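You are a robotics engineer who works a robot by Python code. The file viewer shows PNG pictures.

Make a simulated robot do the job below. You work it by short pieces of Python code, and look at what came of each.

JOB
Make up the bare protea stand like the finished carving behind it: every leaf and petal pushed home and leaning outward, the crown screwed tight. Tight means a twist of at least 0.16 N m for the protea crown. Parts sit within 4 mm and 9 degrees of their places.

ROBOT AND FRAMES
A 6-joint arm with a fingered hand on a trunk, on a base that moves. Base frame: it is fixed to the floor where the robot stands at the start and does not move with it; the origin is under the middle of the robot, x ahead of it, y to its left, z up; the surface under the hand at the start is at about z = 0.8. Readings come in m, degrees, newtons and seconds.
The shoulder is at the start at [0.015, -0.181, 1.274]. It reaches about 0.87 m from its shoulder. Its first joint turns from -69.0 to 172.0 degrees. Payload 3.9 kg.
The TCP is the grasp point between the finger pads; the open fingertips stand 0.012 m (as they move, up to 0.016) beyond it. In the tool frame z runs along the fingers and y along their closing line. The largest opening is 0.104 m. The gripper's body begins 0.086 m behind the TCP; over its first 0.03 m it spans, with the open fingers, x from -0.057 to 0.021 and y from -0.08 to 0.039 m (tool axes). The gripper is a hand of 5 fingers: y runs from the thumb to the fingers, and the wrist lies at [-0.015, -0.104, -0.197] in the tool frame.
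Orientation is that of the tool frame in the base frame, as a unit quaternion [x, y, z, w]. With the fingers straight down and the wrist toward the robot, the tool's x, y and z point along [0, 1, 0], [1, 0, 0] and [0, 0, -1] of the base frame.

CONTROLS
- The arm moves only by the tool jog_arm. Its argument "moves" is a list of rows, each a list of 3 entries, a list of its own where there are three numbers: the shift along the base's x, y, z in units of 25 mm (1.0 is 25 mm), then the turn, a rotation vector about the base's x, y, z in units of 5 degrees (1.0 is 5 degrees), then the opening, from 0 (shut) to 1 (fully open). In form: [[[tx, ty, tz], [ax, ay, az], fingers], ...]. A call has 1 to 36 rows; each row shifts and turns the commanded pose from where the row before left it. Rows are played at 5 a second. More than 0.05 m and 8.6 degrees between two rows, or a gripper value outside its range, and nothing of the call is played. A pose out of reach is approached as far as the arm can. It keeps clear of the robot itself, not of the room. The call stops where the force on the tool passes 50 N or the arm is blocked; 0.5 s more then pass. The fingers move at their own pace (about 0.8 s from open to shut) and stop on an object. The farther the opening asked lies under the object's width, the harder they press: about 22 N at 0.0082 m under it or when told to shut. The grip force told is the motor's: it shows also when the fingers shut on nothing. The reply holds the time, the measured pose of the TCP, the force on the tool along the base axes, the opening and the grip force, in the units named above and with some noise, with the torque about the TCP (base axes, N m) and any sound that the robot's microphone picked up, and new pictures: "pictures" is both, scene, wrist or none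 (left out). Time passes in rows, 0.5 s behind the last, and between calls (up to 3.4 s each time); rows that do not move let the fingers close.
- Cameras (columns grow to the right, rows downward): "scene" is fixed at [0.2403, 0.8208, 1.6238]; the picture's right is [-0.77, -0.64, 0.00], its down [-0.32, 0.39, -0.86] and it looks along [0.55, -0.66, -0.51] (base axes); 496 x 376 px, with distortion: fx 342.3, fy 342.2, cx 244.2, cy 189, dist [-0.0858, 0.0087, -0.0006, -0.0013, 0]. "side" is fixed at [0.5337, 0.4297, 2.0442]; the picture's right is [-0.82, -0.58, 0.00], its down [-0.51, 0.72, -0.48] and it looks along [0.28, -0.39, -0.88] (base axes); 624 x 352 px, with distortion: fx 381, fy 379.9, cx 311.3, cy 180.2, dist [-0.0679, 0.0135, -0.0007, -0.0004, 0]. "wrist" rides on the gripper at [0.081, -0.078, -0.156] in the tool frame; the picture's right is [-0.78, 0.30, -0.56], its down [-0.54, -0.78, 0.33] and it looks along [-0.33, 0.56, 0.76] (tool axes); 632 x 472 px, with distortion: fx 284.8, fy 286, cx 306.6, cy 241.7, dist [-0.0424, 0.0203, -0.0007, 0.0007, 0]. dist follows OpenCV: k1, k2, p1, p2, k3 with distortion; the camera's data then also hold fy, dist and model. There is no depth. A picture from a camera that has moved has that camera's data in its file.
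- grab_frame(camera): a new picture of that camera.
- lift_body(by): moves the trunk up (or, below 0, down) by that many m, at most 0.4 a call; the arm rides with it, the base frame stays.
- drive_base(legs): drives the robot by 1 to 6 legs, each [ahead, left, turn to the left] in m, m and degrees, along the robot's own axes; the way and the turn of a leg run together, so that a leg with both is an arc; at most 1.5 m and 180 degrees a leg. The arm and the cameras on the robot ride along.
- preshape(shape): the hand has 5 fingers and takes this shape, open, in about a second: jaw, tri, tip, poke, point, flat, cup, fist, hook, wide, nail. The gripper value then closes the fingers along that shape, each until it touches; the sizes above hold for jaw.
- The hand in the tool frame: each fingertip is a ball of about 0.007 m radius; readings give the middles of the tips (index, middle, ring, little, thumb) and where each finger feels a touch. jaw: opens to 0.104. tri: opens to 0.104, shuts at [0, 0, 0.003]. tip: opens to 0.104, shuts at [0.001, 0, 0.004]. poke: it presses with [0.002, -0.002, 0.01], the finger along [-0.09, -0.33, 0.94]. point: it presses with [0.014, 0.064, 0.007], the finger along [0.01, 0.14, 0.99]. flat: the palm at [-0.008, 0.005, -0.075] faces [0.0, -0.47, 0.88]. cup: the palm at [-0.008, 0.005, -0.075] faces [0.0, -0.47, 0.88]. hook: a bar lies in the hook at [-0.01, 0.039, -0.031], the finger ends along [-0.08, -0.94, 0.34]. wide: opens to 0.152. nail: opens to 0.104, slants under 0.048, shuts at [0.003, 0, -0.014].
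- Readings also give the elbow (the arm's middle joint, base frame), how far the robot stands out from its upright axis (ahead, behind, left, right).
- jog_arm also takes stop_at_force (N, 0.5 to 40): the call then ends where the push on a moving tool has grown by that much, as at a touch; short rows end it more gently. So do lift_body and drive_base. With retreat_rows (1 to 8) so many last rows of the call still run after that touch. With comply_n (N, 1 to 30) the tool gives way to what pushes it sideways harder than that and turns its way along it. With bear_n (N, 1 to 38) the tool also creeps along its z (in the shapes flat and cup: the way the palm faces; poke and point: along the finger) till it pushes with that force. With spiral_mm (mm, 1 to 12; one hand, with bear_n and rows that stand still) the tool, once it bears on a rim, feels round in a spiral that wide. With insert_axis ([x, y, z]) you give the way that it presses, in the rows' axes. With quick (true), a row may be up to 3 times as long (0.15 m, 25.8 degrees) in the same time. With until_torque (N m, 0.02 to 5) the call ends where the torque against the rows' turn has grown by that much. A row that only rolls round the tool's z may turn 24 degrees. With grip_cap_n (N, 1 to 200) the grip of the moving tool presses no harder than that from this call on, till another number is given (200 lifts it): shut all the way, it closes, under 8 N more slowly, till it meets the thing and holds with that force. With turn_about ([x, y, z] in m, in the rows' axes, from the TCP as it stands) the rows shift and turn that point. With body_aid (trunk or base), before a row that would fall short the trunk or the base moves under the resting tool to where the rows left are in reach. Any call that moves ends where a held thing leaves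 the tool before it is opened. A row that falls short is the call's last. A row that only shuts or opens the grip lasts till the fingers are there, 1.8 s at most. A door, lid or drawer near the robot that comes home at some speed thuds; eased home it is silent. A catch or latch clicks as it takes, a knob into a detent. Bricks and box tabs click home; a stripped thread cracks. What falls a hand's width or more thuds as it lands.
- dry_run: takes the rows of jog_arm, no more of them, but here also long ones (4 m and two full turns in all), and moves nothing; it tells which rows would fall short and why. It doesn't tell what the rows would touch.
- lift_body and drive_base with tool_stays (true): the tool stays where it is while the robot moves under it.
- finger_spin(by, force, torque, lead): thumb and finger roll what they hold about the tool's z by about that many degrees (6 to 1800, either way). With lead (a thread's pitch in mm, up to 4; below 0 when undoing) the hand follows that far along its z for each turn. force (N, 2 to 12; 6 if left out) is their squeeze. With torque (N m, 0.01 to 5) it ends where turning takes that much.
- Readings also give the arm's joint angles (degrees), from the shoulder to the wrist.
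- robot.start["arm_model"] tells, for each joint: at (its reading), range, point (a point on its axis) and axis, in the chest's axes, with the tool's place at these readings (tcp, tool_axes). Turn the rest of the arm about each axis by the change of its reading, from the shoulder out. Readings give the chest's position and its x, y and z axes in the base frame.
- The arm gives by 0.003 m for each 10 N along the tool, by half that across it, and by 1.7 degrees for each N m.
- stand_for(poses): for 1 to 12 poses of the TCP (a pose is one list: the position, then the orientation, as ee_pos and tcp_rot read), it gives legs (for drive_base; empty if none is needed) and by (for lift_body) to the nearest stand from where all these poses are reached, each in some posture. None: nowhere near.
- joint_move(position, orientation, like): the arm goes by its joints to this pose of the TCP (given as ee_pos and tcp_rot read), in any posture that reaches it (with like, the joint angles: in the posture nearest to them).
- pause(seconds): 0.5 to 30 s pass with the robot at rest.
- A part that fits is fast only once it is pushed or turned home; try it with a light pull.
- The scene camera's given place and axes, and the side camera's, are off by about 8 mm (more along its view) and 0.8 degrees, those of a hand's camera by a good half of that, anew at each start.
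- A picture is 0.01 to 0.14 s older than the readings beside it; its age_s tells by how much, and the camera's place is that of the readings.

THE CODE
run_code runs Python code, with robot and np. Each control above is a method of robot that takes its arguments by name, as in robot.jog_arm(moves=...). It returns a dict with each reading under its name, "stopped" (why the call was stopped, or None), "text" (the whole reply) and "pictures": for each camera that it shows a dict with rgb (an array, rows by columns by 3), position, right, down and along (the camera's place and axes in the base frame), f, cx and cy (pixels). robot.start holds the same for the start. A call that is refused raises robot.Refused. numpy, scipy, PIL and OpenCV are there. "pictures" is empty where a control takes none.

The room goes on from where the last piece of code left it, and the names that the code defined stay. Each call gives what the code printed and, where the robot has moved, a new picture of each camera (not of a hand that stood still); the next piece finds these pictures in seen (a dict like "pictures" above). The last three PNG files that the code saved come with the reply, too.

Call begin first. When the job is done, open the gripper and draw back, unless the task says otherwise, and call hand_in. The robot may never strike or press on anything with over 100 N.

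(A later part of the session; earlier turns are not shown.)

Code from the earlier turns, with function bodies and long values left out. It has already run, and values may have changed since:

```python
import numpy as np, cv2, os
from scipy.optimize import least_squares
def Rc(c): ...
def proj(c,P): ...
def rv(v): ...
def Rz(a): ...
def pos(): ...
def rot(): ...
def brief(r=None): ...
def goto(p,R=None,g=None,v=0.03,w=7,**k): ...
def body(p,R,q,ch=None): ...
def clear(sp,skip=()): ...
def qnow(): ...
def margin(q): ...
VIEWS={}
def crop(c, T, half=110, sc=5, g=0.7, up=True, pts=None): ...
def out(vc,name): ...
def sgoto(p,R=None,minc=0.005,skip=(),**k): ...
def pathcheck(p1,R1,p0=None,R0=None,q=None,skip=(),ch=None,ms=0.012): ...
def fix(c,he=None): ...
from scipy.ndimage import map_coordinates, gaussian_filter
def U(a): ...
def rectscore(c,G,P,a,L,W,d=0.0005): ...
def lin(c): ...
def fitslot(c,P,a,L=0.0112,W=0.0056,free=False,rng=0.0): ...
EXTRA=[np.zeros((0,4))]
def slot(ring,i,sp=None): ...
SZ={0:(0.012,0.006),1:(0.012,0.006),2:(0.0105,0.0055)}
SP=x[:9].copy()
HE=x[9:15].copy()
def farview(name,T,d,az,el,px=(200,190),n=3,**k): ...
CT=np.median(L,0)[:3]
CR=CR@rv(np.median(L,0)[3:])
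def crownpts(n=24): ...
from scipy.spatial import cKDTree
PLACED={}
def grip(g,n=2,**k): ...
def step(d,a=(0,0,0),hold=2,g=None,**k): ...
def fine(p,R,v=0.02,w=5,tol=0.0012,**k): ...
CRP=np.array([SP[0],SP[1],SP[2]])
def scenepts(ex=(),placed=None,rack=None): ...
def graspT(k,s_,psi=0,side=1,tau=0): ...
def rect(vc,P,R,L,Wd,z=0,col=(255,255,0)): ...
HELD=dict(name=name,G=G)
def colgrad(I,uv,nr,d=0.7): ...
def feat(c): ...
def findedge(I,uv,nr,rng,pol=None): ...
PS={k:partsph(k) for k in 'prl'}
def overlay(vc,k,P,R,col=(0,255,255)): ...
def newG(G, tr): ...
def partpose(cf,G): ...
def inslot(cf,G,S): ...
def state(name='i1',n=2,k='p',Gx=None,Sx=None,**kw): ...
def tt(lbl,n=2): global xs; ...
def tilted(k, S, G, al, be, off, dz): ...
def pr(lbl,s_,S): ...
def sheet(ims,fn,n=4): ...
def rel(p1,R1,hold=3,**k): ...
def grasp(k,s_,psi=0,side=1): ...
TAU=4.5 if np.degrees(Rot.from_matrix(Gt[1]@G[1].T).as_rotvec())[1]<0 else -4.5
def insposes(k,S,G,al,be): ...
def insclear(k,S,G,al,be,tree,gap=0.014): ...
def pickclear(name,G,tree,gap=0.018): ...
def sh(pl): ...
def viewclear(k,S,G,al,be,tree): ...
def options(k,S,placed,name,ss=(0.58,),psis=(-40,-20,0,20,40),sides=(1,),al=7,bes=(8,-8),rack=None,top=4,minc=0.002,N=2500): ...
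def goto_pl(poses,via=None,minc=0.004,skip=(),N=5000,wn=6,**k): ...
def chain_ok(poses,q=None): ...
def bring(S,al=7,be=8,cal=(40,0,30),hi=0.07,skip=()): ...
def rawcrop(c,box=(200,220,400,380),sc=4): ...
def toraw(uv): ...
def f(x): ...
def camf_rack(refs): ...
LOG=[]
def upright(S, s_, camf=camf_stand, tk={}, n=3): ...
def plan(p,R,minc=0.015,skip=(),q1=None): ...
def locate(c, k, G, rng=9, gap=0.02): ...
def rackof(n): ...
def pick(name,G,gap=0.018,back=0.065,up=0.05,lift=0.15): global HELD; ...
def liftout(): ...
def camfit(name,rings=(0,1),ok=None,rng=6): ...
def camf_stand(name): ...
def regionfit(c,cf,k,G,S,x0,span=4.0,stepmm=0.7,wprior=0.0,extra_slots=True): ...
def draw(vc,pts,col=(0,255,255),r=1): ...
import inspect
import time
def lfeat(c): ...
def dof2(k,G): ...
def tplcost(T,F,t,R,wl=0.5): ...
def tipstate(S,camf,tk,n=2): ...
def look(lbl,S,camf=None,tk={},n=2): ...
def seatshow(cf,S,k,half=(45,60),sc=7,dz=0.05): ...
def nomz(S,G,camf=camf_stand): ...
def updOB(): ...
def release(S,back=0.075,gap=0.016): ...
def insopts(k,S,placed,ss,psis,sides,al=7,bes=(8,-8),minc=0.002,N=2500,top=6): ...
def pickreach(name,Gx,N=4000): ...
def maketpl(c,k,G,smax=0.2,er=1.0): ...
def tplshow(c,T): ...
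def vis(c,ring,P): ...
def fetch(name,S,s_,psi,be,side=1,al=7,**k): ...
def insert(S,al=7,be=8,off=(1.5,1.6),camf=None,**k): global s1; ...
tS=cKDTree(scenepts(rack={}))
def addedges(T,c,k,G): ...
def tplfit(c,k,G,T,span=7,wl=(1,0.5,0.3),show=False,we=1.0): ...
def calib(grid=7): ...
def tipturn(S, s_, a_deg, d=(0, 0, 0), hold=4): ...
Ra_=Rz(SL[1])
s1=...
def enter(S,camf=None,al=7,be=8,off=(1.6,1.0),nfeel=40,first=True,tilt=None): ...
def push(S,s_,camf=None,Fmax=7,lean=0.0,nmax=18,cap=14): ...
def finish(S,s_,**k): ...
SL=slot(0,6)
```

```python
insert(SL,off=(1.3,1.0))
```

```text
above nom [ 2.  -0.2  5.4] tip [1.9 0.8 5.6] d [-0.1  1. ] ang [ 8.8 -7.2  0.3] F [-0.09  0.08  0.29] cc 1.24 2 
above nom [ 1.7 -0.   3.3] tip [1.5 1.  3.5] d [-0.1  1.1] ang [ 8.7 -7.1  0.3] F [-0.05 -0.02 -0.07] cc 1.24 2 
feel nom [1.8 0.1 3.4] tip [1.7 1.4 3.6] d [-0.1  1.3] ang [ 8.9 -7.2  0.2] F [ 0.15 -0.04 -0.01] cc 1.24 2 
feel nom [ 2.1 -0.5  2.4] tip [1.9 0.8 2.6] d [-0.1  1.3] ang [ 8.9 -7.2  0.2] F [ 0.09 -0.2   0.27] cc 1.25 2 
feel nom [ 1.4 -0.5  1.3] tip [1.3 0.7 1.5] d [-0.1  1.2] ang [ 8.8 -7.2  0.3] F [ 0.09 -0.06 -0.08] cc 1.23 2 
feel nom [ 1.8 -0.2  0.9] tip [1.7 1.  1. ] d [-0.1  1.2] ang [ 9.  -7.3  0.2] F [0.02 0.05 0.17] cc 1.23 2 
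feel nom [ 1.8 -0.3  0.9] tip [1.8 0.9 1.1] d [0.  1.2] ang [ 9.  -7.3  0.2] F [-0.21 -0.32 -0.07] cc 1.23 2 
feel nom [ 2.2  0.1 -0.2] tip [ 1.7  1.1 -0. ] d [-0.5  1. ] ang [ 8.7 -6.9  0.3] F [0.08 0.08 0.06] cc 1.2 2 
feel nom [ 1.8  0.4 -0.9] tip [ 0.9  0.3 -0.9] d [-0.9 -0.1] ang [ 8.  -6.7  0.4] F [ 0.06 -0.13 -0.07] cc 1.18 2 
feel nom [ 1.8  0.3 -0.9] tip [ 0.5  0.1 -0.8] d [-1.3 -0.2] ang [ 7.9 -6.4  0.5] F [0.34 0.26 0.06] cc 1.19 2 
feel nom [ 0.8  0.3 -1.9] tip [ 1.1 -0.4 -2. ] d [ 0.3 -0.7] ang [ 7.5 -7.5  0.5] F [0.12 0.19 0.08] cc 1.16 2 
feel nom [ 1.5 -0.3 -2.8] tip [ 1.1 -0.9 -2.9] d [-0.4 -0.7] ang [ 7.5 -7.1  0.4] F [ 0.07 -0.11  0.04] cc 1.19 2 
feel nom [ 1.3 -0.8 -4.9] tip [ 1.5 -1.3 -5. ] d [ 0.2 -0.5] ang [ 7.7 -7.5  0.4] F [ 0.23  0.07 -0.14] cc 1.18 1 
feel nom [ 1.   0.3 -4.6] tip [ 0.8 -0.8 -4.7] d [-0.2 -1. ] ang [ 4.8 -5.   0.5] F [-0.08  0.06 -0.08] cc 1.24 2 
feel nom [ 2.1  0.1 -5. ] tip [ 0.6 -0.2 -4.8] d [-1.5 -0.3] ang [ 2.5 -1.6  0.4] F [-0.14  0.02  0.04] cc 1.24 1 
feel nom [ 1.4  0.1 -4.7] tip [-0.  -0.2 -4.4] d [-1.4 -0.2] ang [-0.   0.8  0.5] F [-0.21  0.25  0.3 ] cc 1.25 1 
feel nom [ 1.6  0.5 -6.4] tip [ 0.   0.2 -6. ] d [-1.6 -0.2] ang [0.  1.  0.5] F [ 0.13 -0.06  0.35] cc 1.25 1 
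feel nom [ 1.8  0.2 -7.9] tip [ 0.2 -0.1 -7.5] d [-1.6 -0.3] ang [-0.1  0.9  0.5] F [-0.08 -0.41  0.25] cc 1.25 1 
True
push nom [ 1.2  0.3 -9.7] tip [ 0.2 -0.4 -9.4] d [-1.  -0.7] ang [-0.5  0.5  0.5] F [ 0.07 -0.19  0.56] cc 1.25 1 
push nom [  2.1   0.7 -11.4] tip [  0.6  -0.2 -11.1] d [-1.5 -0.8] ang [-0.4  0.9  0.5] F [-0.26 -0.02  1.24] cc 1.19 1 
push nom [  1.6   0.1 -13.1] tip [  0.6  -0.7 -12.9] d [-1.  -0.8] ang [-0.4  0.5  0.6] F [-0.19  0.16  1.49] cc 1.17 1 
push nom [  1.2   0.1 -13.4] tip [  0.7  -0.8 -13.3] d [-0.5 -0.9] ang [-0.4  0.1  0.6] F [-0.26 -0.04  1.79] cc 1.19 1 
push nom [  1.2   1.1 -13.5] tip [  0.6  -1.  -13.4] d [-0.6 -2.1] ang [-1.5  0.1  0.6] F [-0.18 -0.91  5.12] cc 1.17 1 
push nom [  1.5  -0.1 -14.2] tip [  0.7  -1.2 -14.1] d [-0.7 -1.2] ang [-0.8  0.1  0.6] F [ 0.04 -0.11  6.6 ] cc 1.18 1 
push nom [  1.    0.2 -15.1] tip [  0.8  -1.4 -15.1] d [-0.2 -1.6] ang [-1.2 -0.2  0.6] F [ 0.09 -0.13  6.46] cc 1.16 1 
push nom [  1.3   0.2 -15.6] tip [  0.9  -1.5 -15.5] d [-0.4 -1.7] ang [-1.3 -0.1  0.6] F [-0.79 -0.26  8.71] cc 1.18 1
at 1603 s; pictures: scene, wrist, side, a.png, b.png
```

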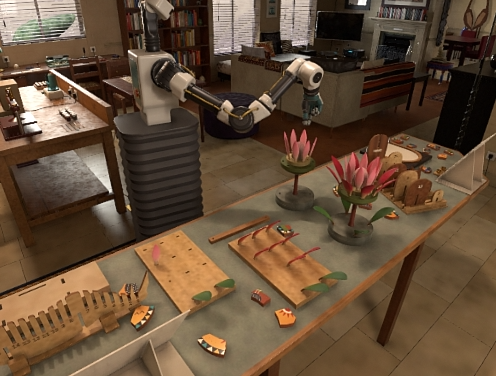

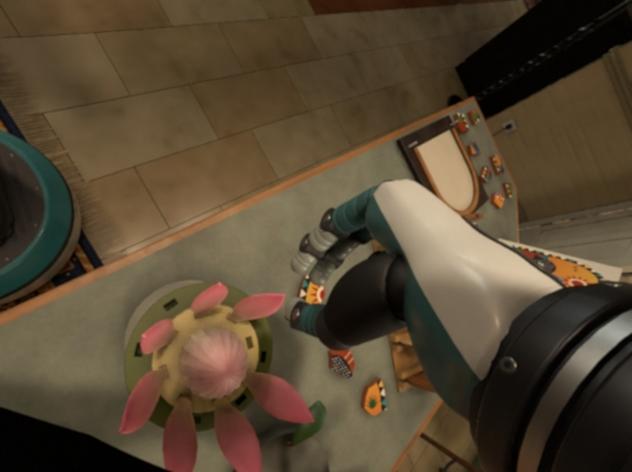

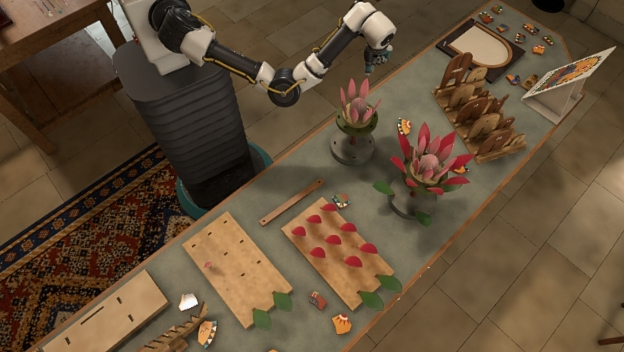

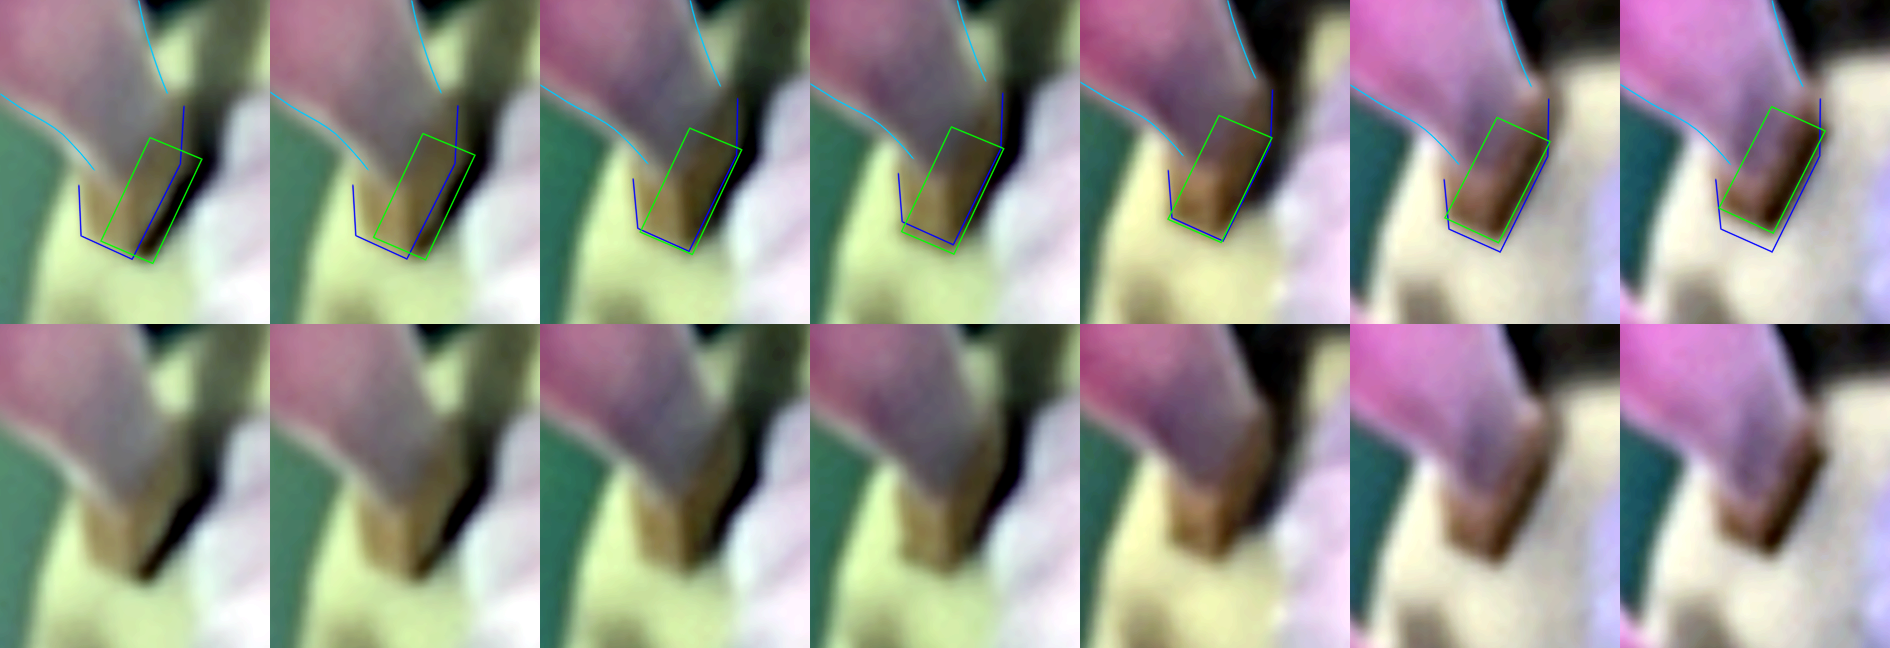

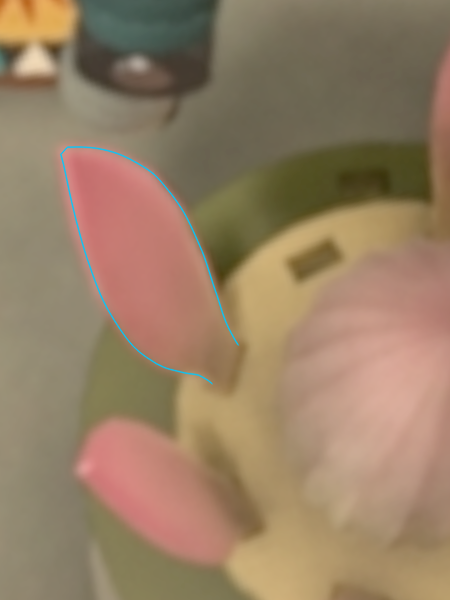

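```python
sgoto(pos()+[0,0,0.05],minc=0.0)
SL=slot(0,5);tS=cKDTree(scenepts(rack={}))
for s_ in (0.62,0.66,0.7,0.74):
    print(s_,{(ps_,be_):round(insclear('p',SL,graspT('p',s_,ps_,1,TAU),7,be_,tS)*1000) for ps_ in (-20,-10,0) for be_ in (8,5)})
```

```text
Traceback (most recent call last):
  File "code143", line 1, in <module>
    sgoto(pos()+[0,0,0.05],minc=0.0)
    ~~~~~^^^^^^^^^^^^^^^^^^^^^^^^^^^
  File "code10", line 5, in sgoto
    if not ok or cl[0]<minc: raise RuntimeError(f'path bad {ok} {cl} {q}')
                             ^^^^^^^^^^^^^^^^^^^^^^^^^^^^^^^^^^^^^^^^^^^^^
RuntimeError: path bad False (9, '') [  52.5147   40.9363    0.       81.7793   56.7152 -115.      -35.3364]
at 1603 s; pictures: none, as the robot has not moved
```

```python
def clearup(h=0.05):
    p0,R0=pos(),rot();c0=clear(body(p0,R0,qnow()))[0];best=None
    for hh in (h,h*0.6):
      for dv in [np.zeros(3)]+[0.03*U(a) for a in range(0,360,60)]:
        for av in [np.zeros(3)]+[10*sg*np.eye(3)[i] for i in range(3) for sg in (1,-1)]:
            p=p0+[0,0,hh]+dv;R=rv(np.radians(av))@R0;ok,cl,q=pathcheck(p,R)
            if ok and cl[0]>=min(c0,0.01) and margin(q)>3:
                goto(p,R);return cl
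    print('no clearup',c0)
print(clearup());brief()
SL=slot(0,5);tS=cKDTree(scenepts(rack={}))
for s_ in (0.62,0.66,0.7,0.74):
    print(s_,{(ps_,be_):round(insclear('p',SL,graspT('p',s_,ps_,1,TAU),7,be_,tS)*1000) for ps_ in (-20,-10,0) for be_ in (8,5)})
```

```text
(np.float64(0.033616305308343926), 'op6')
t 1604.0 p [ 0.9035 -0.4063  1.1986] F [0.7, 0.2, 0.0] T [0.01, -0.03, -0.01] gap 0.0177 gf 0.0 q [47.1, 49.7, 0.0, 90.3, 70.6, -106.0, -29.7]  
0.62 {(-20, 8): 4, (-20, 5): 8, (-10, 8): 3, (-10, 5): 7, (0, 8): 3, (0, 5): 7}
0.66 {(-20, 8): 5, (-20, 5): 9, (-10, 8): 4, (-10, 5): 9, (0, 8): 4, (0, 5): 8}
0.7 {(-20, 8): 6, (-20, 5): 11, (-10, 8): 5, (-10, 5): 10, (0, 8): 5, (0, 5): 9}
0.74 {(-20, 8): 7, (-20, 5): 12, (-10, 8): 6, (-10, 5): 11, (0, 8): 6, (0, 5): 10}
at 1604 s; pictures: scene, wrist, side
```

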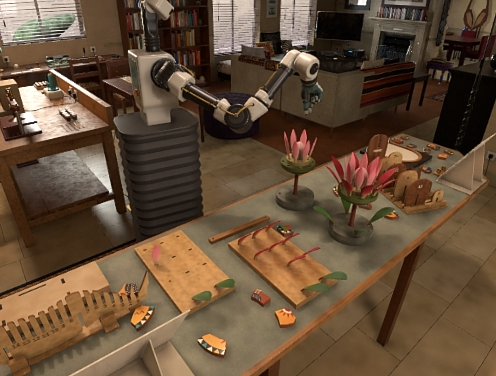

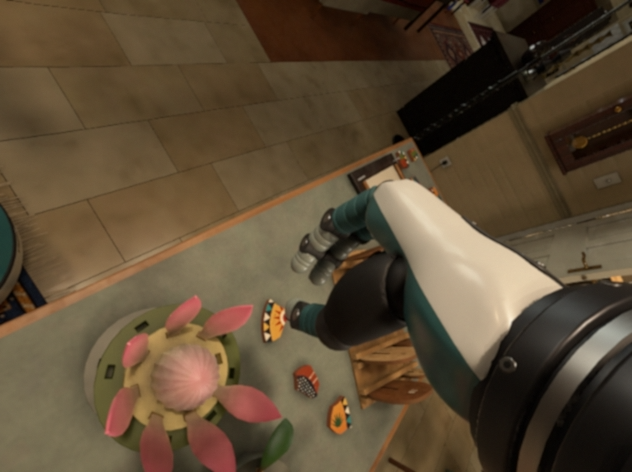

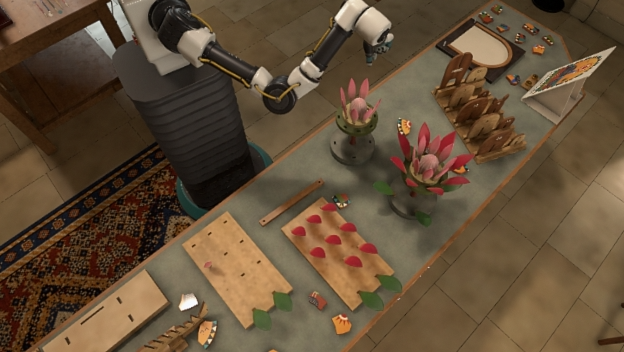

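```python
fetch('p5',SL,0.65,0,4)
```

```text
clear 9 56
base [   1.5222   -0.081  -177.8   ] 1.332 S 22.0
pre 0.14 x [-4.3  1.2  0.   0.1  0.3 -1.1] tip [-5.21  2.01  0.21] ten [11.5  5.8 16.3  2.5] 56 0 0.14
at x [ 1.   1.1 -0.1  0.2 -0.4  0.2] tip [ 1.64  1.27 -0.19] ten [11.5  5.8 16.3  2.5] 34 0 0.18
grip 7.9 [ 1.16 -0.15  0.71] [[0.0067, 0.0035, 0.0029], [-0.0076, 0.002, 0.0024], None, None, [0.0009, -0.0017, 0.0028]]
out [[0.008, 0.0028, 0.0031], [-0.0081, 0.0017, 0.0039], None, None, [0.001, -0.0017, 0.0033]]
lifted x [ 0.3  0.8 -0.2  1.   0.8  1.1] tip [-0.98  2.05  0.04] ten [11.5  5.8 16.3  2.5] 38 0 0.21
up [[0.0073, 0.0028, 0.0032], [-0.0074, 0.0018, 0.0025], None, None, [0.0011, -0.0022, 0.0018]]
base [   1.5245   -0.0373 -116.3   ] 1.332 S 19.0
margin 23.049661197135393
cal x [-0.9  1.1 -0.1 -1.1 -1.2 -0.6] tip [ 1.01 -0.43 -0.49] ten [11.5  5.8 16.3  2.5] 39 18 0.14
at 1645 s; pictures: scene, wrist, side, a.png
```

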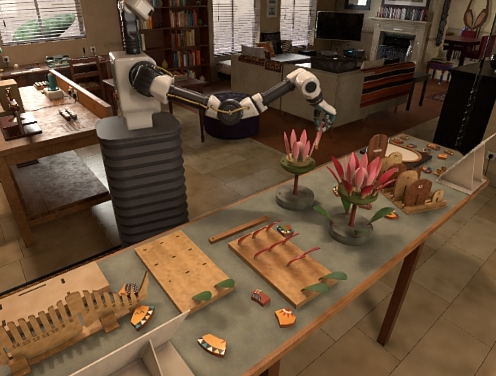

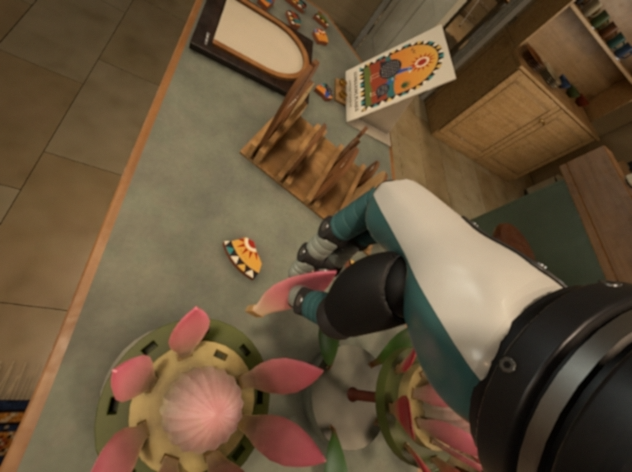

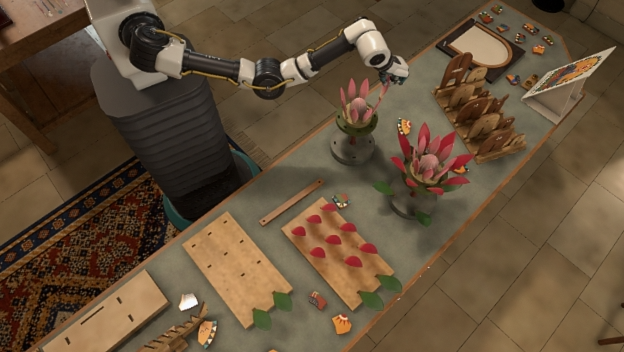

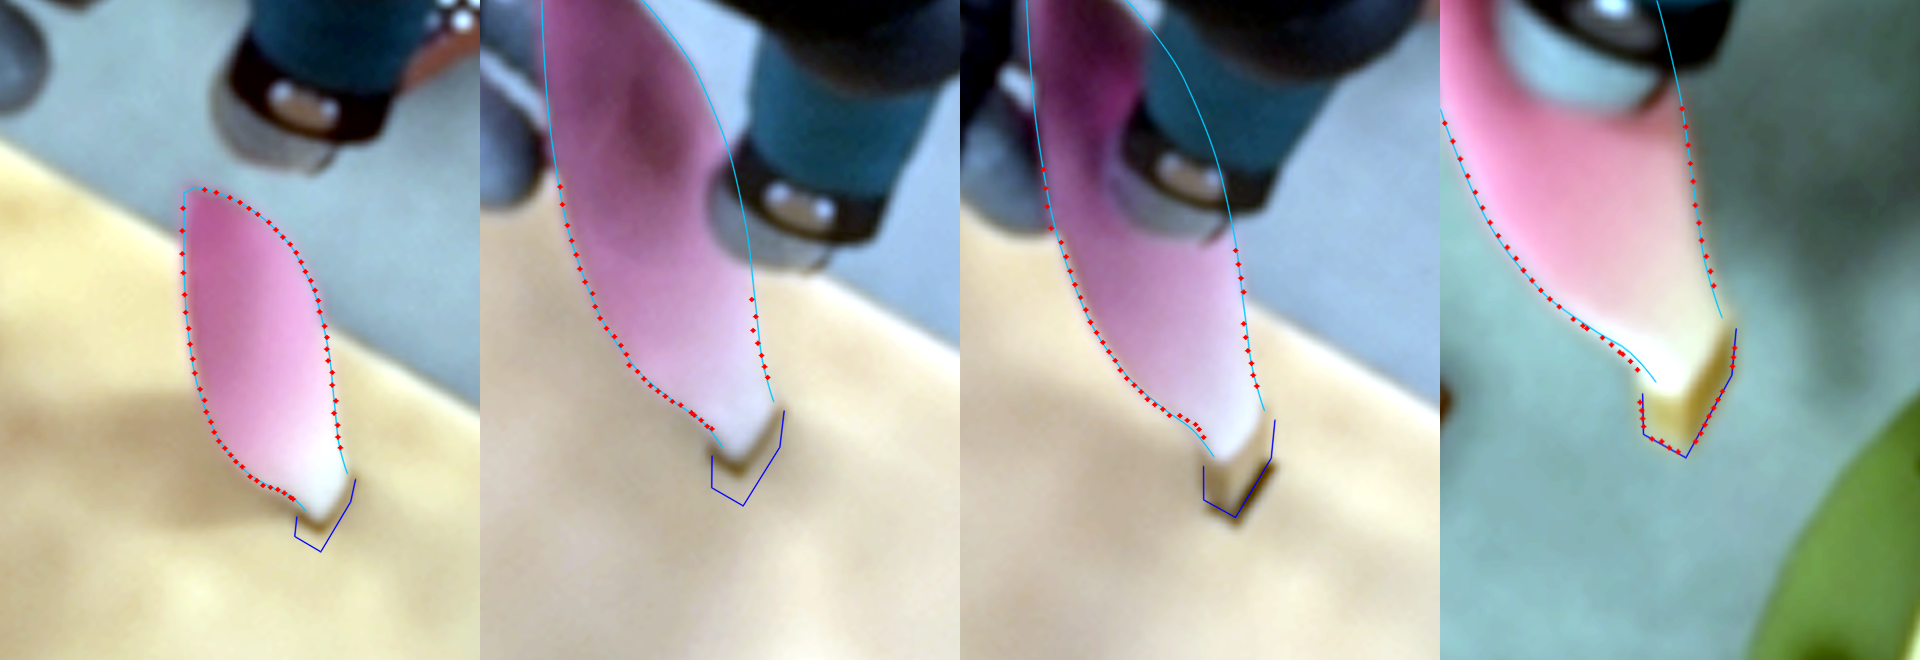

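```python
print(list(VIEWS));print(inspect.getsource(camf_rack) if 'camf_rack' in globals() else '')
cf,o_,e_=camfit('cal');print(len(o_),np.round(e_,2).tolist())
vc=crop(cf,[SP[0],SP[1],SP[3]],(100,100),6)
for r_,z_,col in [(0.0505,SP[2],(255,0,0)),(0.074,SP[3],(0,255,255)),(0.08,SP[7],(255,255,0))]: draw(vc,[np.array([SP[0],SP[1],z_])+r_*U(a_) for a_ in range(0,360,6)],col,1)
for r_ in (0,1):
    for i in range(8): P_,a_=slot(r_,i);rect(vc,P_,Rz(a_),*SZ[r_],col=(0,255,0) if any(x_[1]==r_ and x_[2]==i for x_ in o_) else (255,0,255))
out(vc['rgb'],'a.png')
```

```text
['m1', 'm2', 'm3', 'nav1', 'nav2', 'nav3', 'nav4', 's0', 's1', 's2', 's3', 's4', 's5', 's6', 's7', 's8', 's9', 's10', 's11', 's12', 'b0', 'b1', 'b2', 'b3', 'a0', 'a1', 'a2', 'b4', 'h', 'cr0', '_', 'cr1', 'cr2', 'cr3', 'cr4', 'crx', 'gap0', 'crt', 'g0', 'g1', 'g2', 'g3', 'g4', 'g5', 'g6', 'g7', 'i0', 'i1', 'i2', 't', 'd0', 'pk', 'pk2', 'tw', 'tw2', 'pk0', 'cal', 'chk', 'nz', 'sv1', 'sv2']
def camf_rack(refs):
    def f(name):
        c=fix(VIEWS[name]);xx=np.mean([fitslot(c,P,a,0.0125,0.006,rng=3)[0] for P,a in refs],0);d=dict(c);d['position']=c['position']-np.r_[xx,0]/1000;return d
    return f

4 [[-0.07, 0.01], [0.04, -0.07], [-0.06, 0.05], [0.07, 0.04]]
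at 1645 s; pictures: a.png
```

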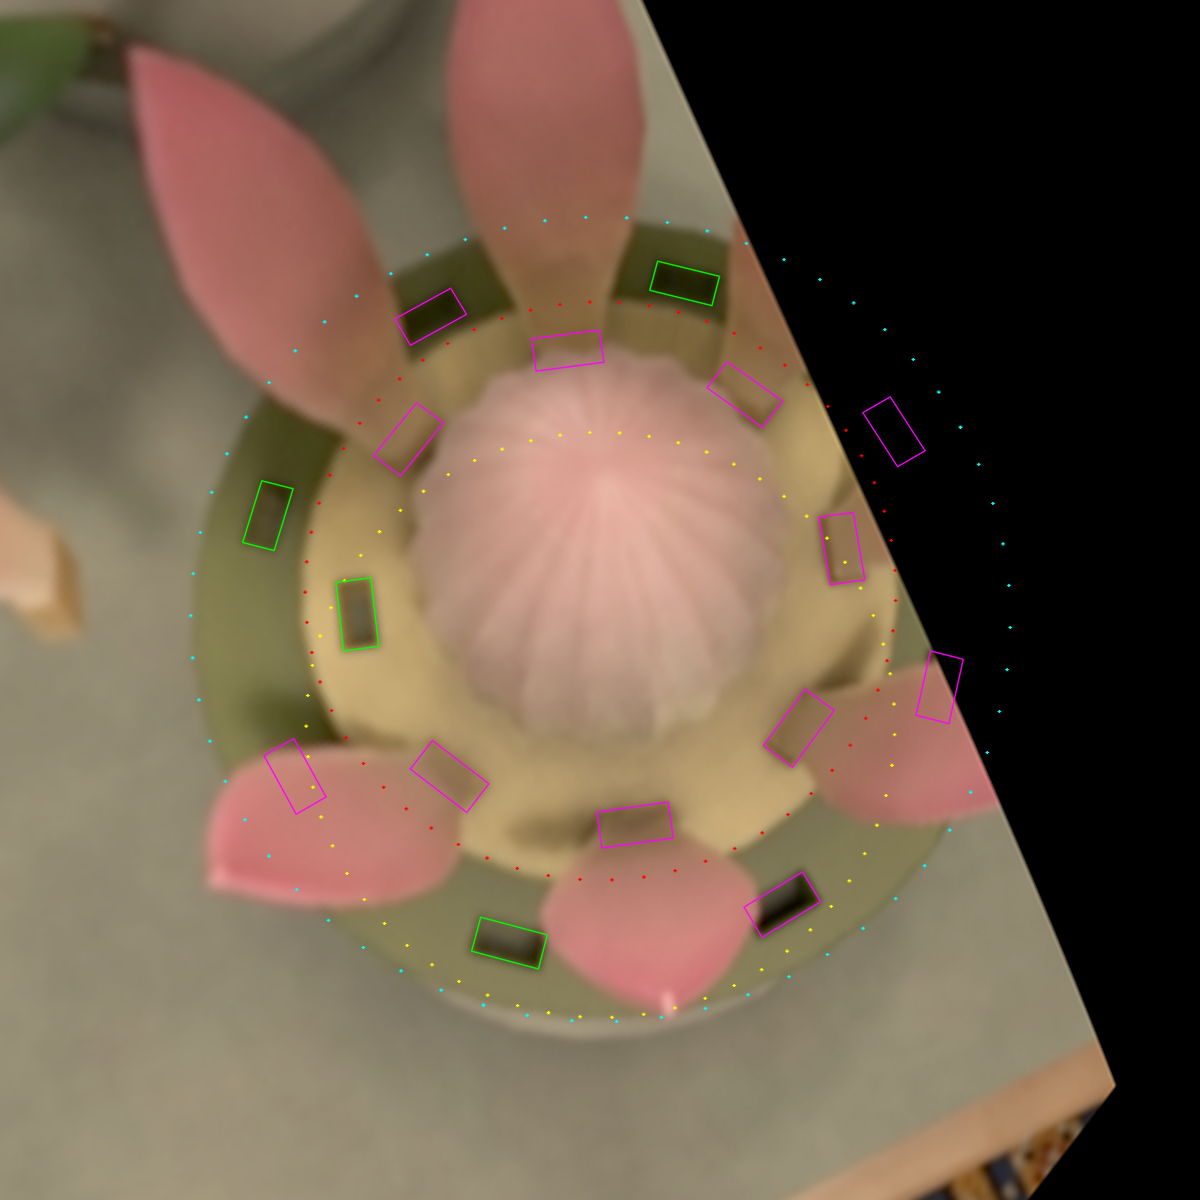

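```python
RIM={0:(0.0510,SP[2]),1:(0.0735,SP[3]),2:(0.080,SP[7])}
def occtree(c):
    occ=[crownpts(36)+CRP]+[PS[n[0]]@Rz(a).T+P for n,(P,a) in PLACED.items()]
    if len(EXTRA[0]):
        P,Rp=partpose(c,HELD.get('Gc',HELD['G']));occ.append(np.vstack([PS[HELD['k']],[[0,y,-z] for y in(-0.004,0.004) for z in (0,0.005,0.01,0.015)]])@Rp.T+P)
    return cKDTree(np.vstack(occ))
def losok(c,tree,P,m):
    C=c['position'];d=(C-P)/np.linalg.norm(C-P);return tree.query(P+np.arange(0.004,0.16,0.003)[:,None]*d)[0].min()>m
def rimpts(c,tree,rings):
    X=[];N=[];C=c['position']
    for r in rings:
        rad,z=RIM[r]
        for a in range(0,360,5):
            P=np.array([SP[0],SP[1],z])+rad*U(a);d=(C-P)/np.linalg.norm(C-P)
            if U(a)@d>0.02 or not vis(c,r,P) or not losok(c,tree,P,0.0055): continue
            X.append(P);N.append(U(a+90))
    if not X: return np.zeros((0,3)),np.zeros((0,2))
    X=np.array(X);du=proj(c,X+np.array(N)*5e-4)-proj(c,X);n=np.c_[du[:,1],-du[:,0]];return X,n/np.linalg.norm(n,axis=1,keepdims=True)
def camfit(name,rings=(0,1),ok=None,rng=6):
    c0=VIEWS[name];c=fix(c0);G_=lin(c);C=c['position'];tree=occtree(c);fs=[]
    for r in rings:
        for i in range(8 if r<2 else 4):
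            P,a=slot(r,i)
            if any(np.linalg.norm(P-Q)<0.002 for Q,_ in PLACED.values()) or not vis(c,r,P) or not losok(c,tree,P,0.0058): continue
            fs.append((r,i,P,a))
    X,nr=rimpts(c,tree,rings);F=feat(c)
    if not fs and len(X)<8: return c,[],np.zeros((0,2))
    g=np.arange(-rng,rng+.01,0.75);Gs=gaussian_filter(G_,0.7)
    def sc(a,b):
        d=np.array([a,b,0])/1000
        return sum(min(rectscore(c,Gs,P+d,an,*SZ[r],d=0.001),20) for r,i,P,an in fs)+(8*np.minimum(colgrad(F,proj(c,X+d),nr,0.9),0.3).sum() if len(X) else 0)-0.3*np.hypot(a,b)
    _,a0,b0=max((sc(a,b),a,b) for a in g for b in g);d0=np.array([a0,b0,0])/1000;o=[]
    for r,i,P,an in fs:
        Q=P+d0;xx,scv=fitslot(c,Q,an,*SZ[r],rng=1.2)
        if scv>3.5 and np.abs(xx).max()<2.0: o.append((name,r,i,proj(c,Q+np.r_[xx,0]/1000)[0]))
    if len(X): tg,gm=findedge(c['rgb'].astype(float),proj(c,X+d0),nr,1.5);k_=gm>0.05;X,nr,tg=X[k_],nr[k_],tg[k_]
    if not o and len(X)<8: return c,[],np.zeros((0,2))
    R=Rc(c0);x0=np.r_[R.T@(np.array(c0['r']['ee_pos'])+R@CR.T@CT-c0['position'])*0.6,0,0,0]
    def f(x):
        cc=fix(c0,HE+x);e=[(proj(cc,slot(r,i)[0])[0]-uv)/0.25 for k,r,i,uv in o]
        if len(X): e.append(((proj(cc,X)-tg)*nr).sum(1)/0.7)
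        return np.r_[np.concatenate(e),(x[:3]-x0[:3])/0.0008,x[3:]/0.002]
    so=least_squares(f,np.r_[-R.T@d0,0,0,0],x_scale=0.001,loss='cauchy',f_scale=2);cf=fix(c0,HE+so.x);cf['nrim']=len(X);cf['rimres']=so.fun[2*len(o):-6]*0.7
    return cf,o,so.fun[:2*len(o)].reshape(-1,2)*0.25
def camf_stand(name):
    cf,o,e=camfit(name,rings=(0,1,2) if HELD['k']=='l' else (0,1));HELD['nf']=(len(o),cf.get('nrim',0));return cf
t0=time.time();cf2,o_,e_=camfit('cal');print(time.time()-t0,len(o_),np.round(e_,2).tolist(),cf2['nrim'],np.round(cf2['rimres'],1),(cf2['position']-cf['position'])*1000,proj(cf2,SL[0])-proj(cf,SL[0]))
```

```text
2.146552085876465 4 [[-0.08, 0.02], [0.05, -0.09], [-0.07, 0.05], [0.08, 0.06]] 41 [-0.6  0.1  0.2 -0.   0.2  0.1 -0.2  0.  -0.  -0.  -0.1 -0.3 -0.  -0.3 -0.1 -0.2 -0.6  0.   0.3 -0.  -0.2 -0.2  0.  -0.3 -0.1  0.1  0.   0.2  0.2  0.2  0.1
  0.5 -0.6  0.5 -0.2  0.   0.   0.2  0.2 -0.   0.4] [ 0.0619 -0.0505  0.0621] [[-0.0025  0.014 ]]
at 1645 s; pictures: none, as the robot has not moved
```

```python
insert(SL,be=4,off=(1.3,0.7))
```

```text
above nom [ 2.  -0.2  4.4] tip [ 2.  -0.7  4.3] d [ 0.1 -0.5] ang [ 3.7 -7.3  0.2] F [ 0.2   0.33 -0.17] cc 1.24 (2, 33) 
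above nom [0.7 0.6 3.3] tip [1.1 0.3 3.3] d [ 0.3 -0.3] ang [ 3.8 -7.3  0.2] F [-0.31  0.2   0.07] cc 1.21 (2, 32) 
feel nom [0.7 1.1 1.2] tip [1.1 0.7 1.1] d [ 0.4 -0.4] ang [ 3.7 -7.4  0.2] F [ 0.06  0.24 -0.03] cc 1.21 (2, 31) 
feel nom [0.7 1.  1.1] tip [1.1 0.6 1.1] d [ 0.4 -0.4] ang [ 3.7 -7.4  0.2] F [-0.24 -0.07  0.  ] cc 1.21 (2, 32) 
feel nom [0.7 1.  1.2] tip [0.5 1.7 1.3] d [-0.2  0.7] ang [ 4.4 -7.   0.1] F [-0.43  0.18  0.06] cc 1.21 (2, 32) 
feel nom [1.1 0.6 0.2] tip [0.  1.4 0.3] d [-1.1  0.8] ang [ 4.4 -6.5  0.1] F [-0.13 -0.21  0.98] cc 1.21 (2, 31) 
feel nom [0.2 0.  0.2] tip [-0.2  1.6  0.4] d [-0.4  1.6] ang [ 4.9 -6.9 -0. ] F [ 0.23 -0.13  0.83] cc 1.21 (2, 32) 
feel nom [ 0.7 -0.9  1.2] tip [0.2 0.1 1.4] d [-0.5  0.9] ang [ 4.5 -6.9  0.1] F [0.17 0.14 0.06] cc 1.22 (2, 34) 
feel nom [ 1.2 -1.6  0.6] tip [ 0.7 -0.8  0.7] d [-0.5  0.9] ang [ 4.5 -7.   0.1] F [ 0.07 -0.03  0.07] cc 1.22 (2, 33) 
feel nom [ 1.1 -0.8 -0.5] tip [ 0.6  0.  -0.4] d [-0.5  0.8] ang [ 4.5 -6.9  0.1] F [ 0.09 -0.15 -0.13] cc 1.22 (2, 29) 
feel nom [ 1.  -0.3 -1.6] tip [ 0.5  0.5 -1.5] d [-0.5  0.8] ang [ 4.5 -6.8  0.1] F [-0.06  0.01  0.17] cc 1.22 (2, 32) 
feel nom [ 0.5 -0.8 -1.6] tip [ 0.6  0.1 -1.5] d [0.1 0.9] ang [ 4.5 -7.2  0.1] F [ 0.1  -0.08 -0.2 ] cc 1.21 (2, 33) 
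feel nom [ 0.4 -0.2 -1.7] tip [ 0.6  0.3 -1.7] d [0.2 0.5] ang [ 4.3 -7.3  0.1] F [-0.26 -0.14 -0.18] cc 1.22 (2, 32) 
feel nom [-0.1 -0.8 -2.8] tip [ 0.6  0.1 -2.8] d [0.7 0.9] ang [ 4.5 -7.6  0. ] F [ 0.2   0.05 -0.04] cc 1.2 (2, 31) 
feel nom [ 0.5 -1.  -4. ] tip [ 1.  -0.1 -4. ] d [0.5 0.8] ang [ 4.4 -7.5  0.1] F [ 0.14  0.05 -0.24] cc 1.21 (2, 31) 
feel nom [ 0.   0.  -4.3] tip [ 0.4  0.4 -4.3] d [0.4 0.4] ang [ 2.9 -5.1 -0. ] F [-0.2  -0.09 -0.06] cc 1.22 (2, 26) 
feel nom [ 0.5 -0.9 -5.1] tip [ 0.2 -0.1 -5. ] d [-0.2  0.8] ang [ 1.9 -2.2 -0.1] F [ 0.17 -0.02 -0.07] cc 1.22 (2, 35) 
feel nom [ 1.5 -0.7 -5.2] tip [ 1.  -0.2 -5.1] d [-0.6  0.6] ang [ 0.4  0.3 -0. ] F [-0.02 -0.02 -0.03] cc 1.11 (3, 34) 
feel nom [ 1.5 -0.2 -6.2] tip [ 0.8  0.3 -6.1] d [-0.6  0.5] ang [ 0.3  0.2 -0.1] F [-0.1  -0.17 -0.06] cc 1.1 (2, 32) 
feel nom [ 2.2 -0.5 -7.2] tip [ 0.9  0.4 -6.9] d [-1.4  0.9] ang [ 0.6  0.7 -0.1] F [-0.19 -0.16 -0.03] cc 1.1 (2, 28) 
feel nom [ 0.9 -0.8 -8.5] tip [-0.2  0.1 -8.3] d [-1.1  0.9] ang [ 0.6  0.6 -0.1] F [-0.19 -0.11 -0.05] cc 1.15 (2, 30) 
True
push nom [  0.9  -0.3 -10.5] tip [  0.3  -0.2 -10.3] d [-0.6  0.1] ang [0.1 0.3 0. ] F [-0.2  -0.19 -0.12] cc 1.07 (2, 30) 
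push nom [  0.5  -0.8 -12.6] tip [  0.1  -0.6 -12.5] d [-0.4  0.2] ang [ 0.1  0.2 -0. ] F [-0.01 -0.11 -0.03] cc 1.1 (2, 30) 
push nom [  0.1  -0.7 -14.9] tip [  0.6  -1.  -15. ] d [ 0.5 -0.3] ang [-0.1 -0.4  0.1] F [-0.27  0.09  1.21] cc 1.08 (0, 31) 
push nom [  0.   -0.3 -15.1] tip [  0.2  -1.1 -15.2] d [ 0.2 -0.8] ang [-0.5 -0.2  0.1] F [0.32 0.04 2.12] cc 1.05 (1, 30) 
push nom [ -0.4  -0.4 -16.1] tip [  0.8  -1.7 -16.4] d [ 1.2 -1.3] ang [-0.7 -0.9  0.3] F [-0.1   0.03  2.86] cc 1.05 (1, 30) 
push nom [ -0.3   0.1 -16.5] tip [  0.6  -1.5 -16.7] d [ 0.9 -1.6] ang [-1.  -0.8  0.2] F [ 0.34 -0.25  4.02] cc 1.05 (1, 31) 
push nom [ -0.1   0.3 -16.7] tip [  0.6  -1.4 -16.8] d [ 0.7 -1.7] ang [-1.1 -0.7  0.2] F [ 0.22 -0.3   5.44] cc 1.05 (1, 31) 
push nom [  0.3   0.2 -16.9] tip [  0.5  -1.5 -16.9] d [ 0.2 -1.7] ang [-1.1 -0.4  0.2] F [-1.49 -0.31  6.97] cc 1.05 (1, 31) 
push nom [  0.3  -0.2 -17.3] tip [  0.6  -1.8 -17.3] d [ 0.3 -1.6] ang [-1.  -0.5  0.2] F [-0.79  0.46  8.62] cc 1.1 (1, 30)
at 1691 s; pictures: scene, wrist, side, a.png, b.png
```

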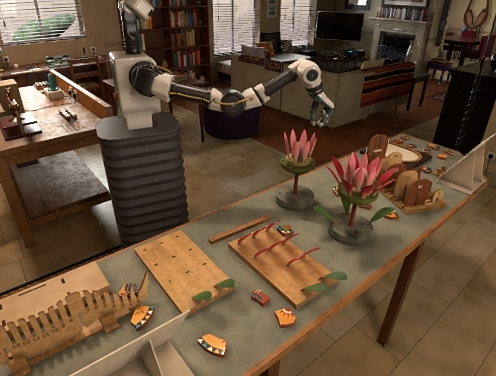

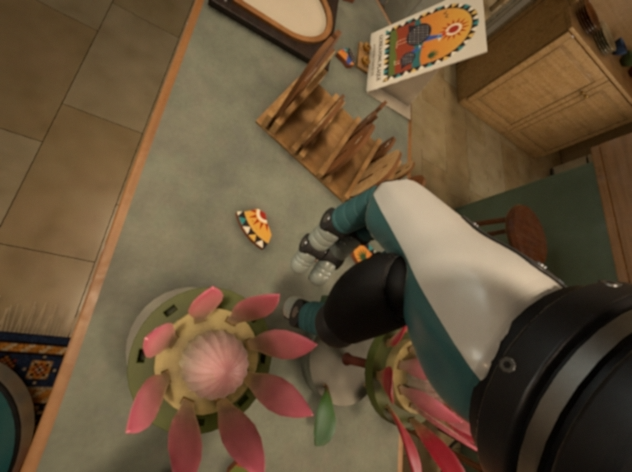

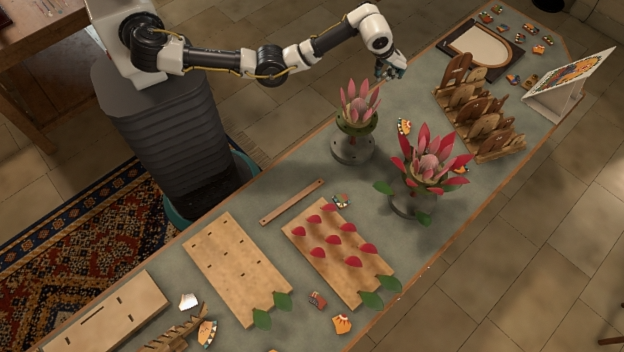

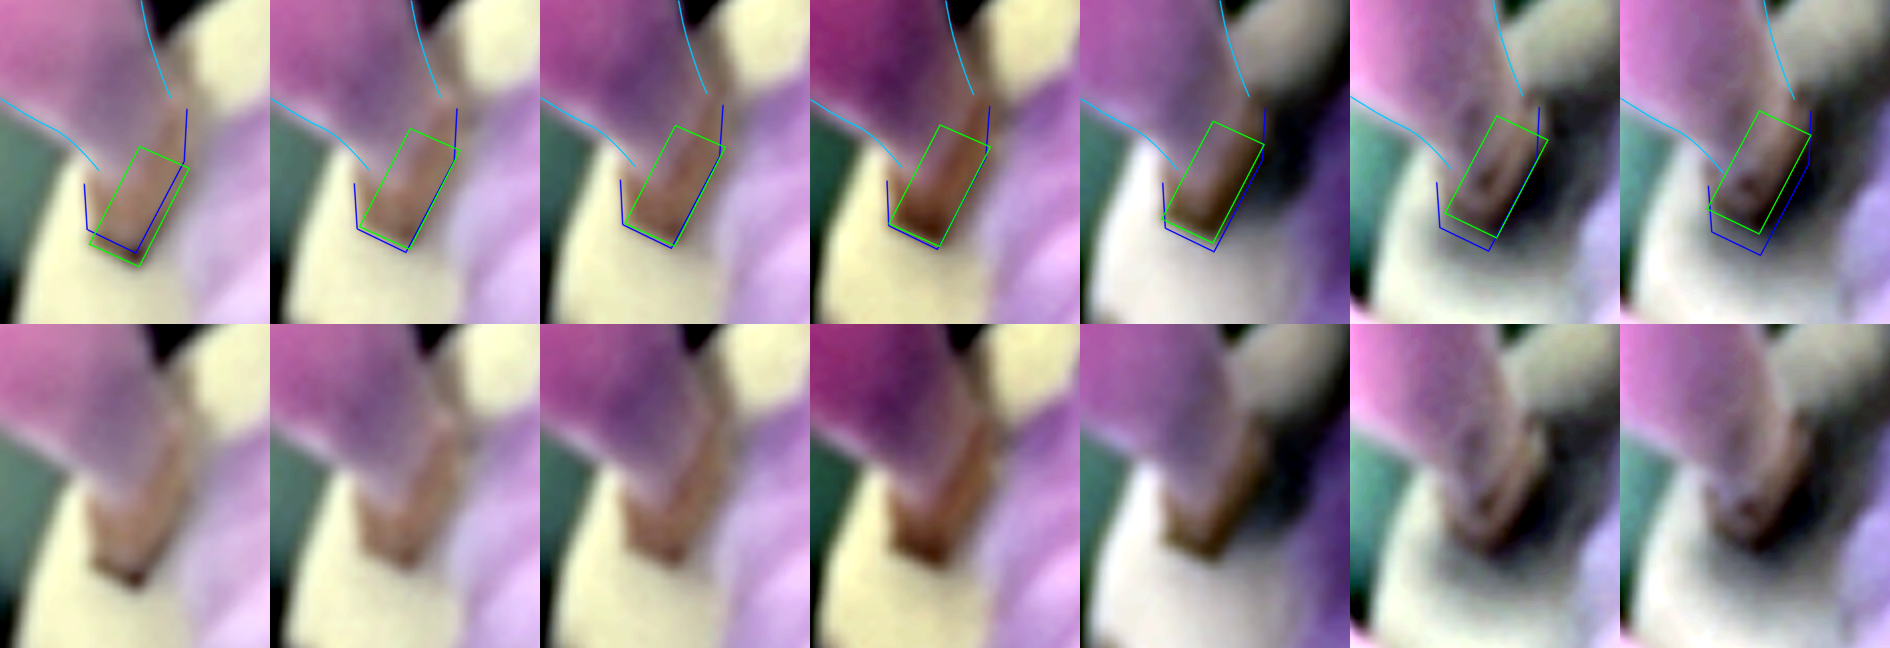

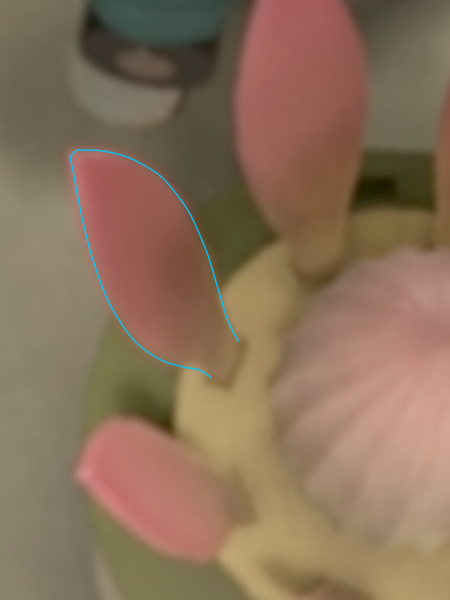

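```python
print(clearup())
Tv=np.array([SP[0],SP[1],1.06])
c=farview('sv3',Tv,0.21,37,14,px=(170,200),n=4)
def allshow(name,T,half=(130,120),sc=3.6,kinds='prl',fit=True):
    cf=camfit(name)[0] if fit else fix(VIEWS[name]);vc=crop(cf,T,half,sc);a=vc['rgb'].copy()
    for n_,S_ in PLACED.items():
        if n_[0] in kinds: overlay(vc,n_[0],S_[0],Rz(S_[1]),col=(0,200,255))
    for r_ in (0,1): draw(vc,[np.array([SP[0],SP[1],RIM[r_][1]])+RIM[r_][0]*U(a_) for a_ in range(0,360,10)],(255,255,0),1)
    return np.hstack([a,vc['rgb']])
out(allshow('sv3',Tv),'a.png')
```

```text
(np.float64(0.04373682944009782), 'op5')
t 1697.3 p [ 0.8965 -0.3138  1.1647] F [-0.2, 0.5, 0.4] T [-0.01, -0.01, 0.0] gap 0.0152 gf 0.1 q [5.8, 30.7, 0.0, 116.7, -11.9, -48.1, -44.5]  
[   1.5245   -0.0373 -116.3   ] 1.3326
at 1697 s; pictures: scene, wrist, side, a.png
```

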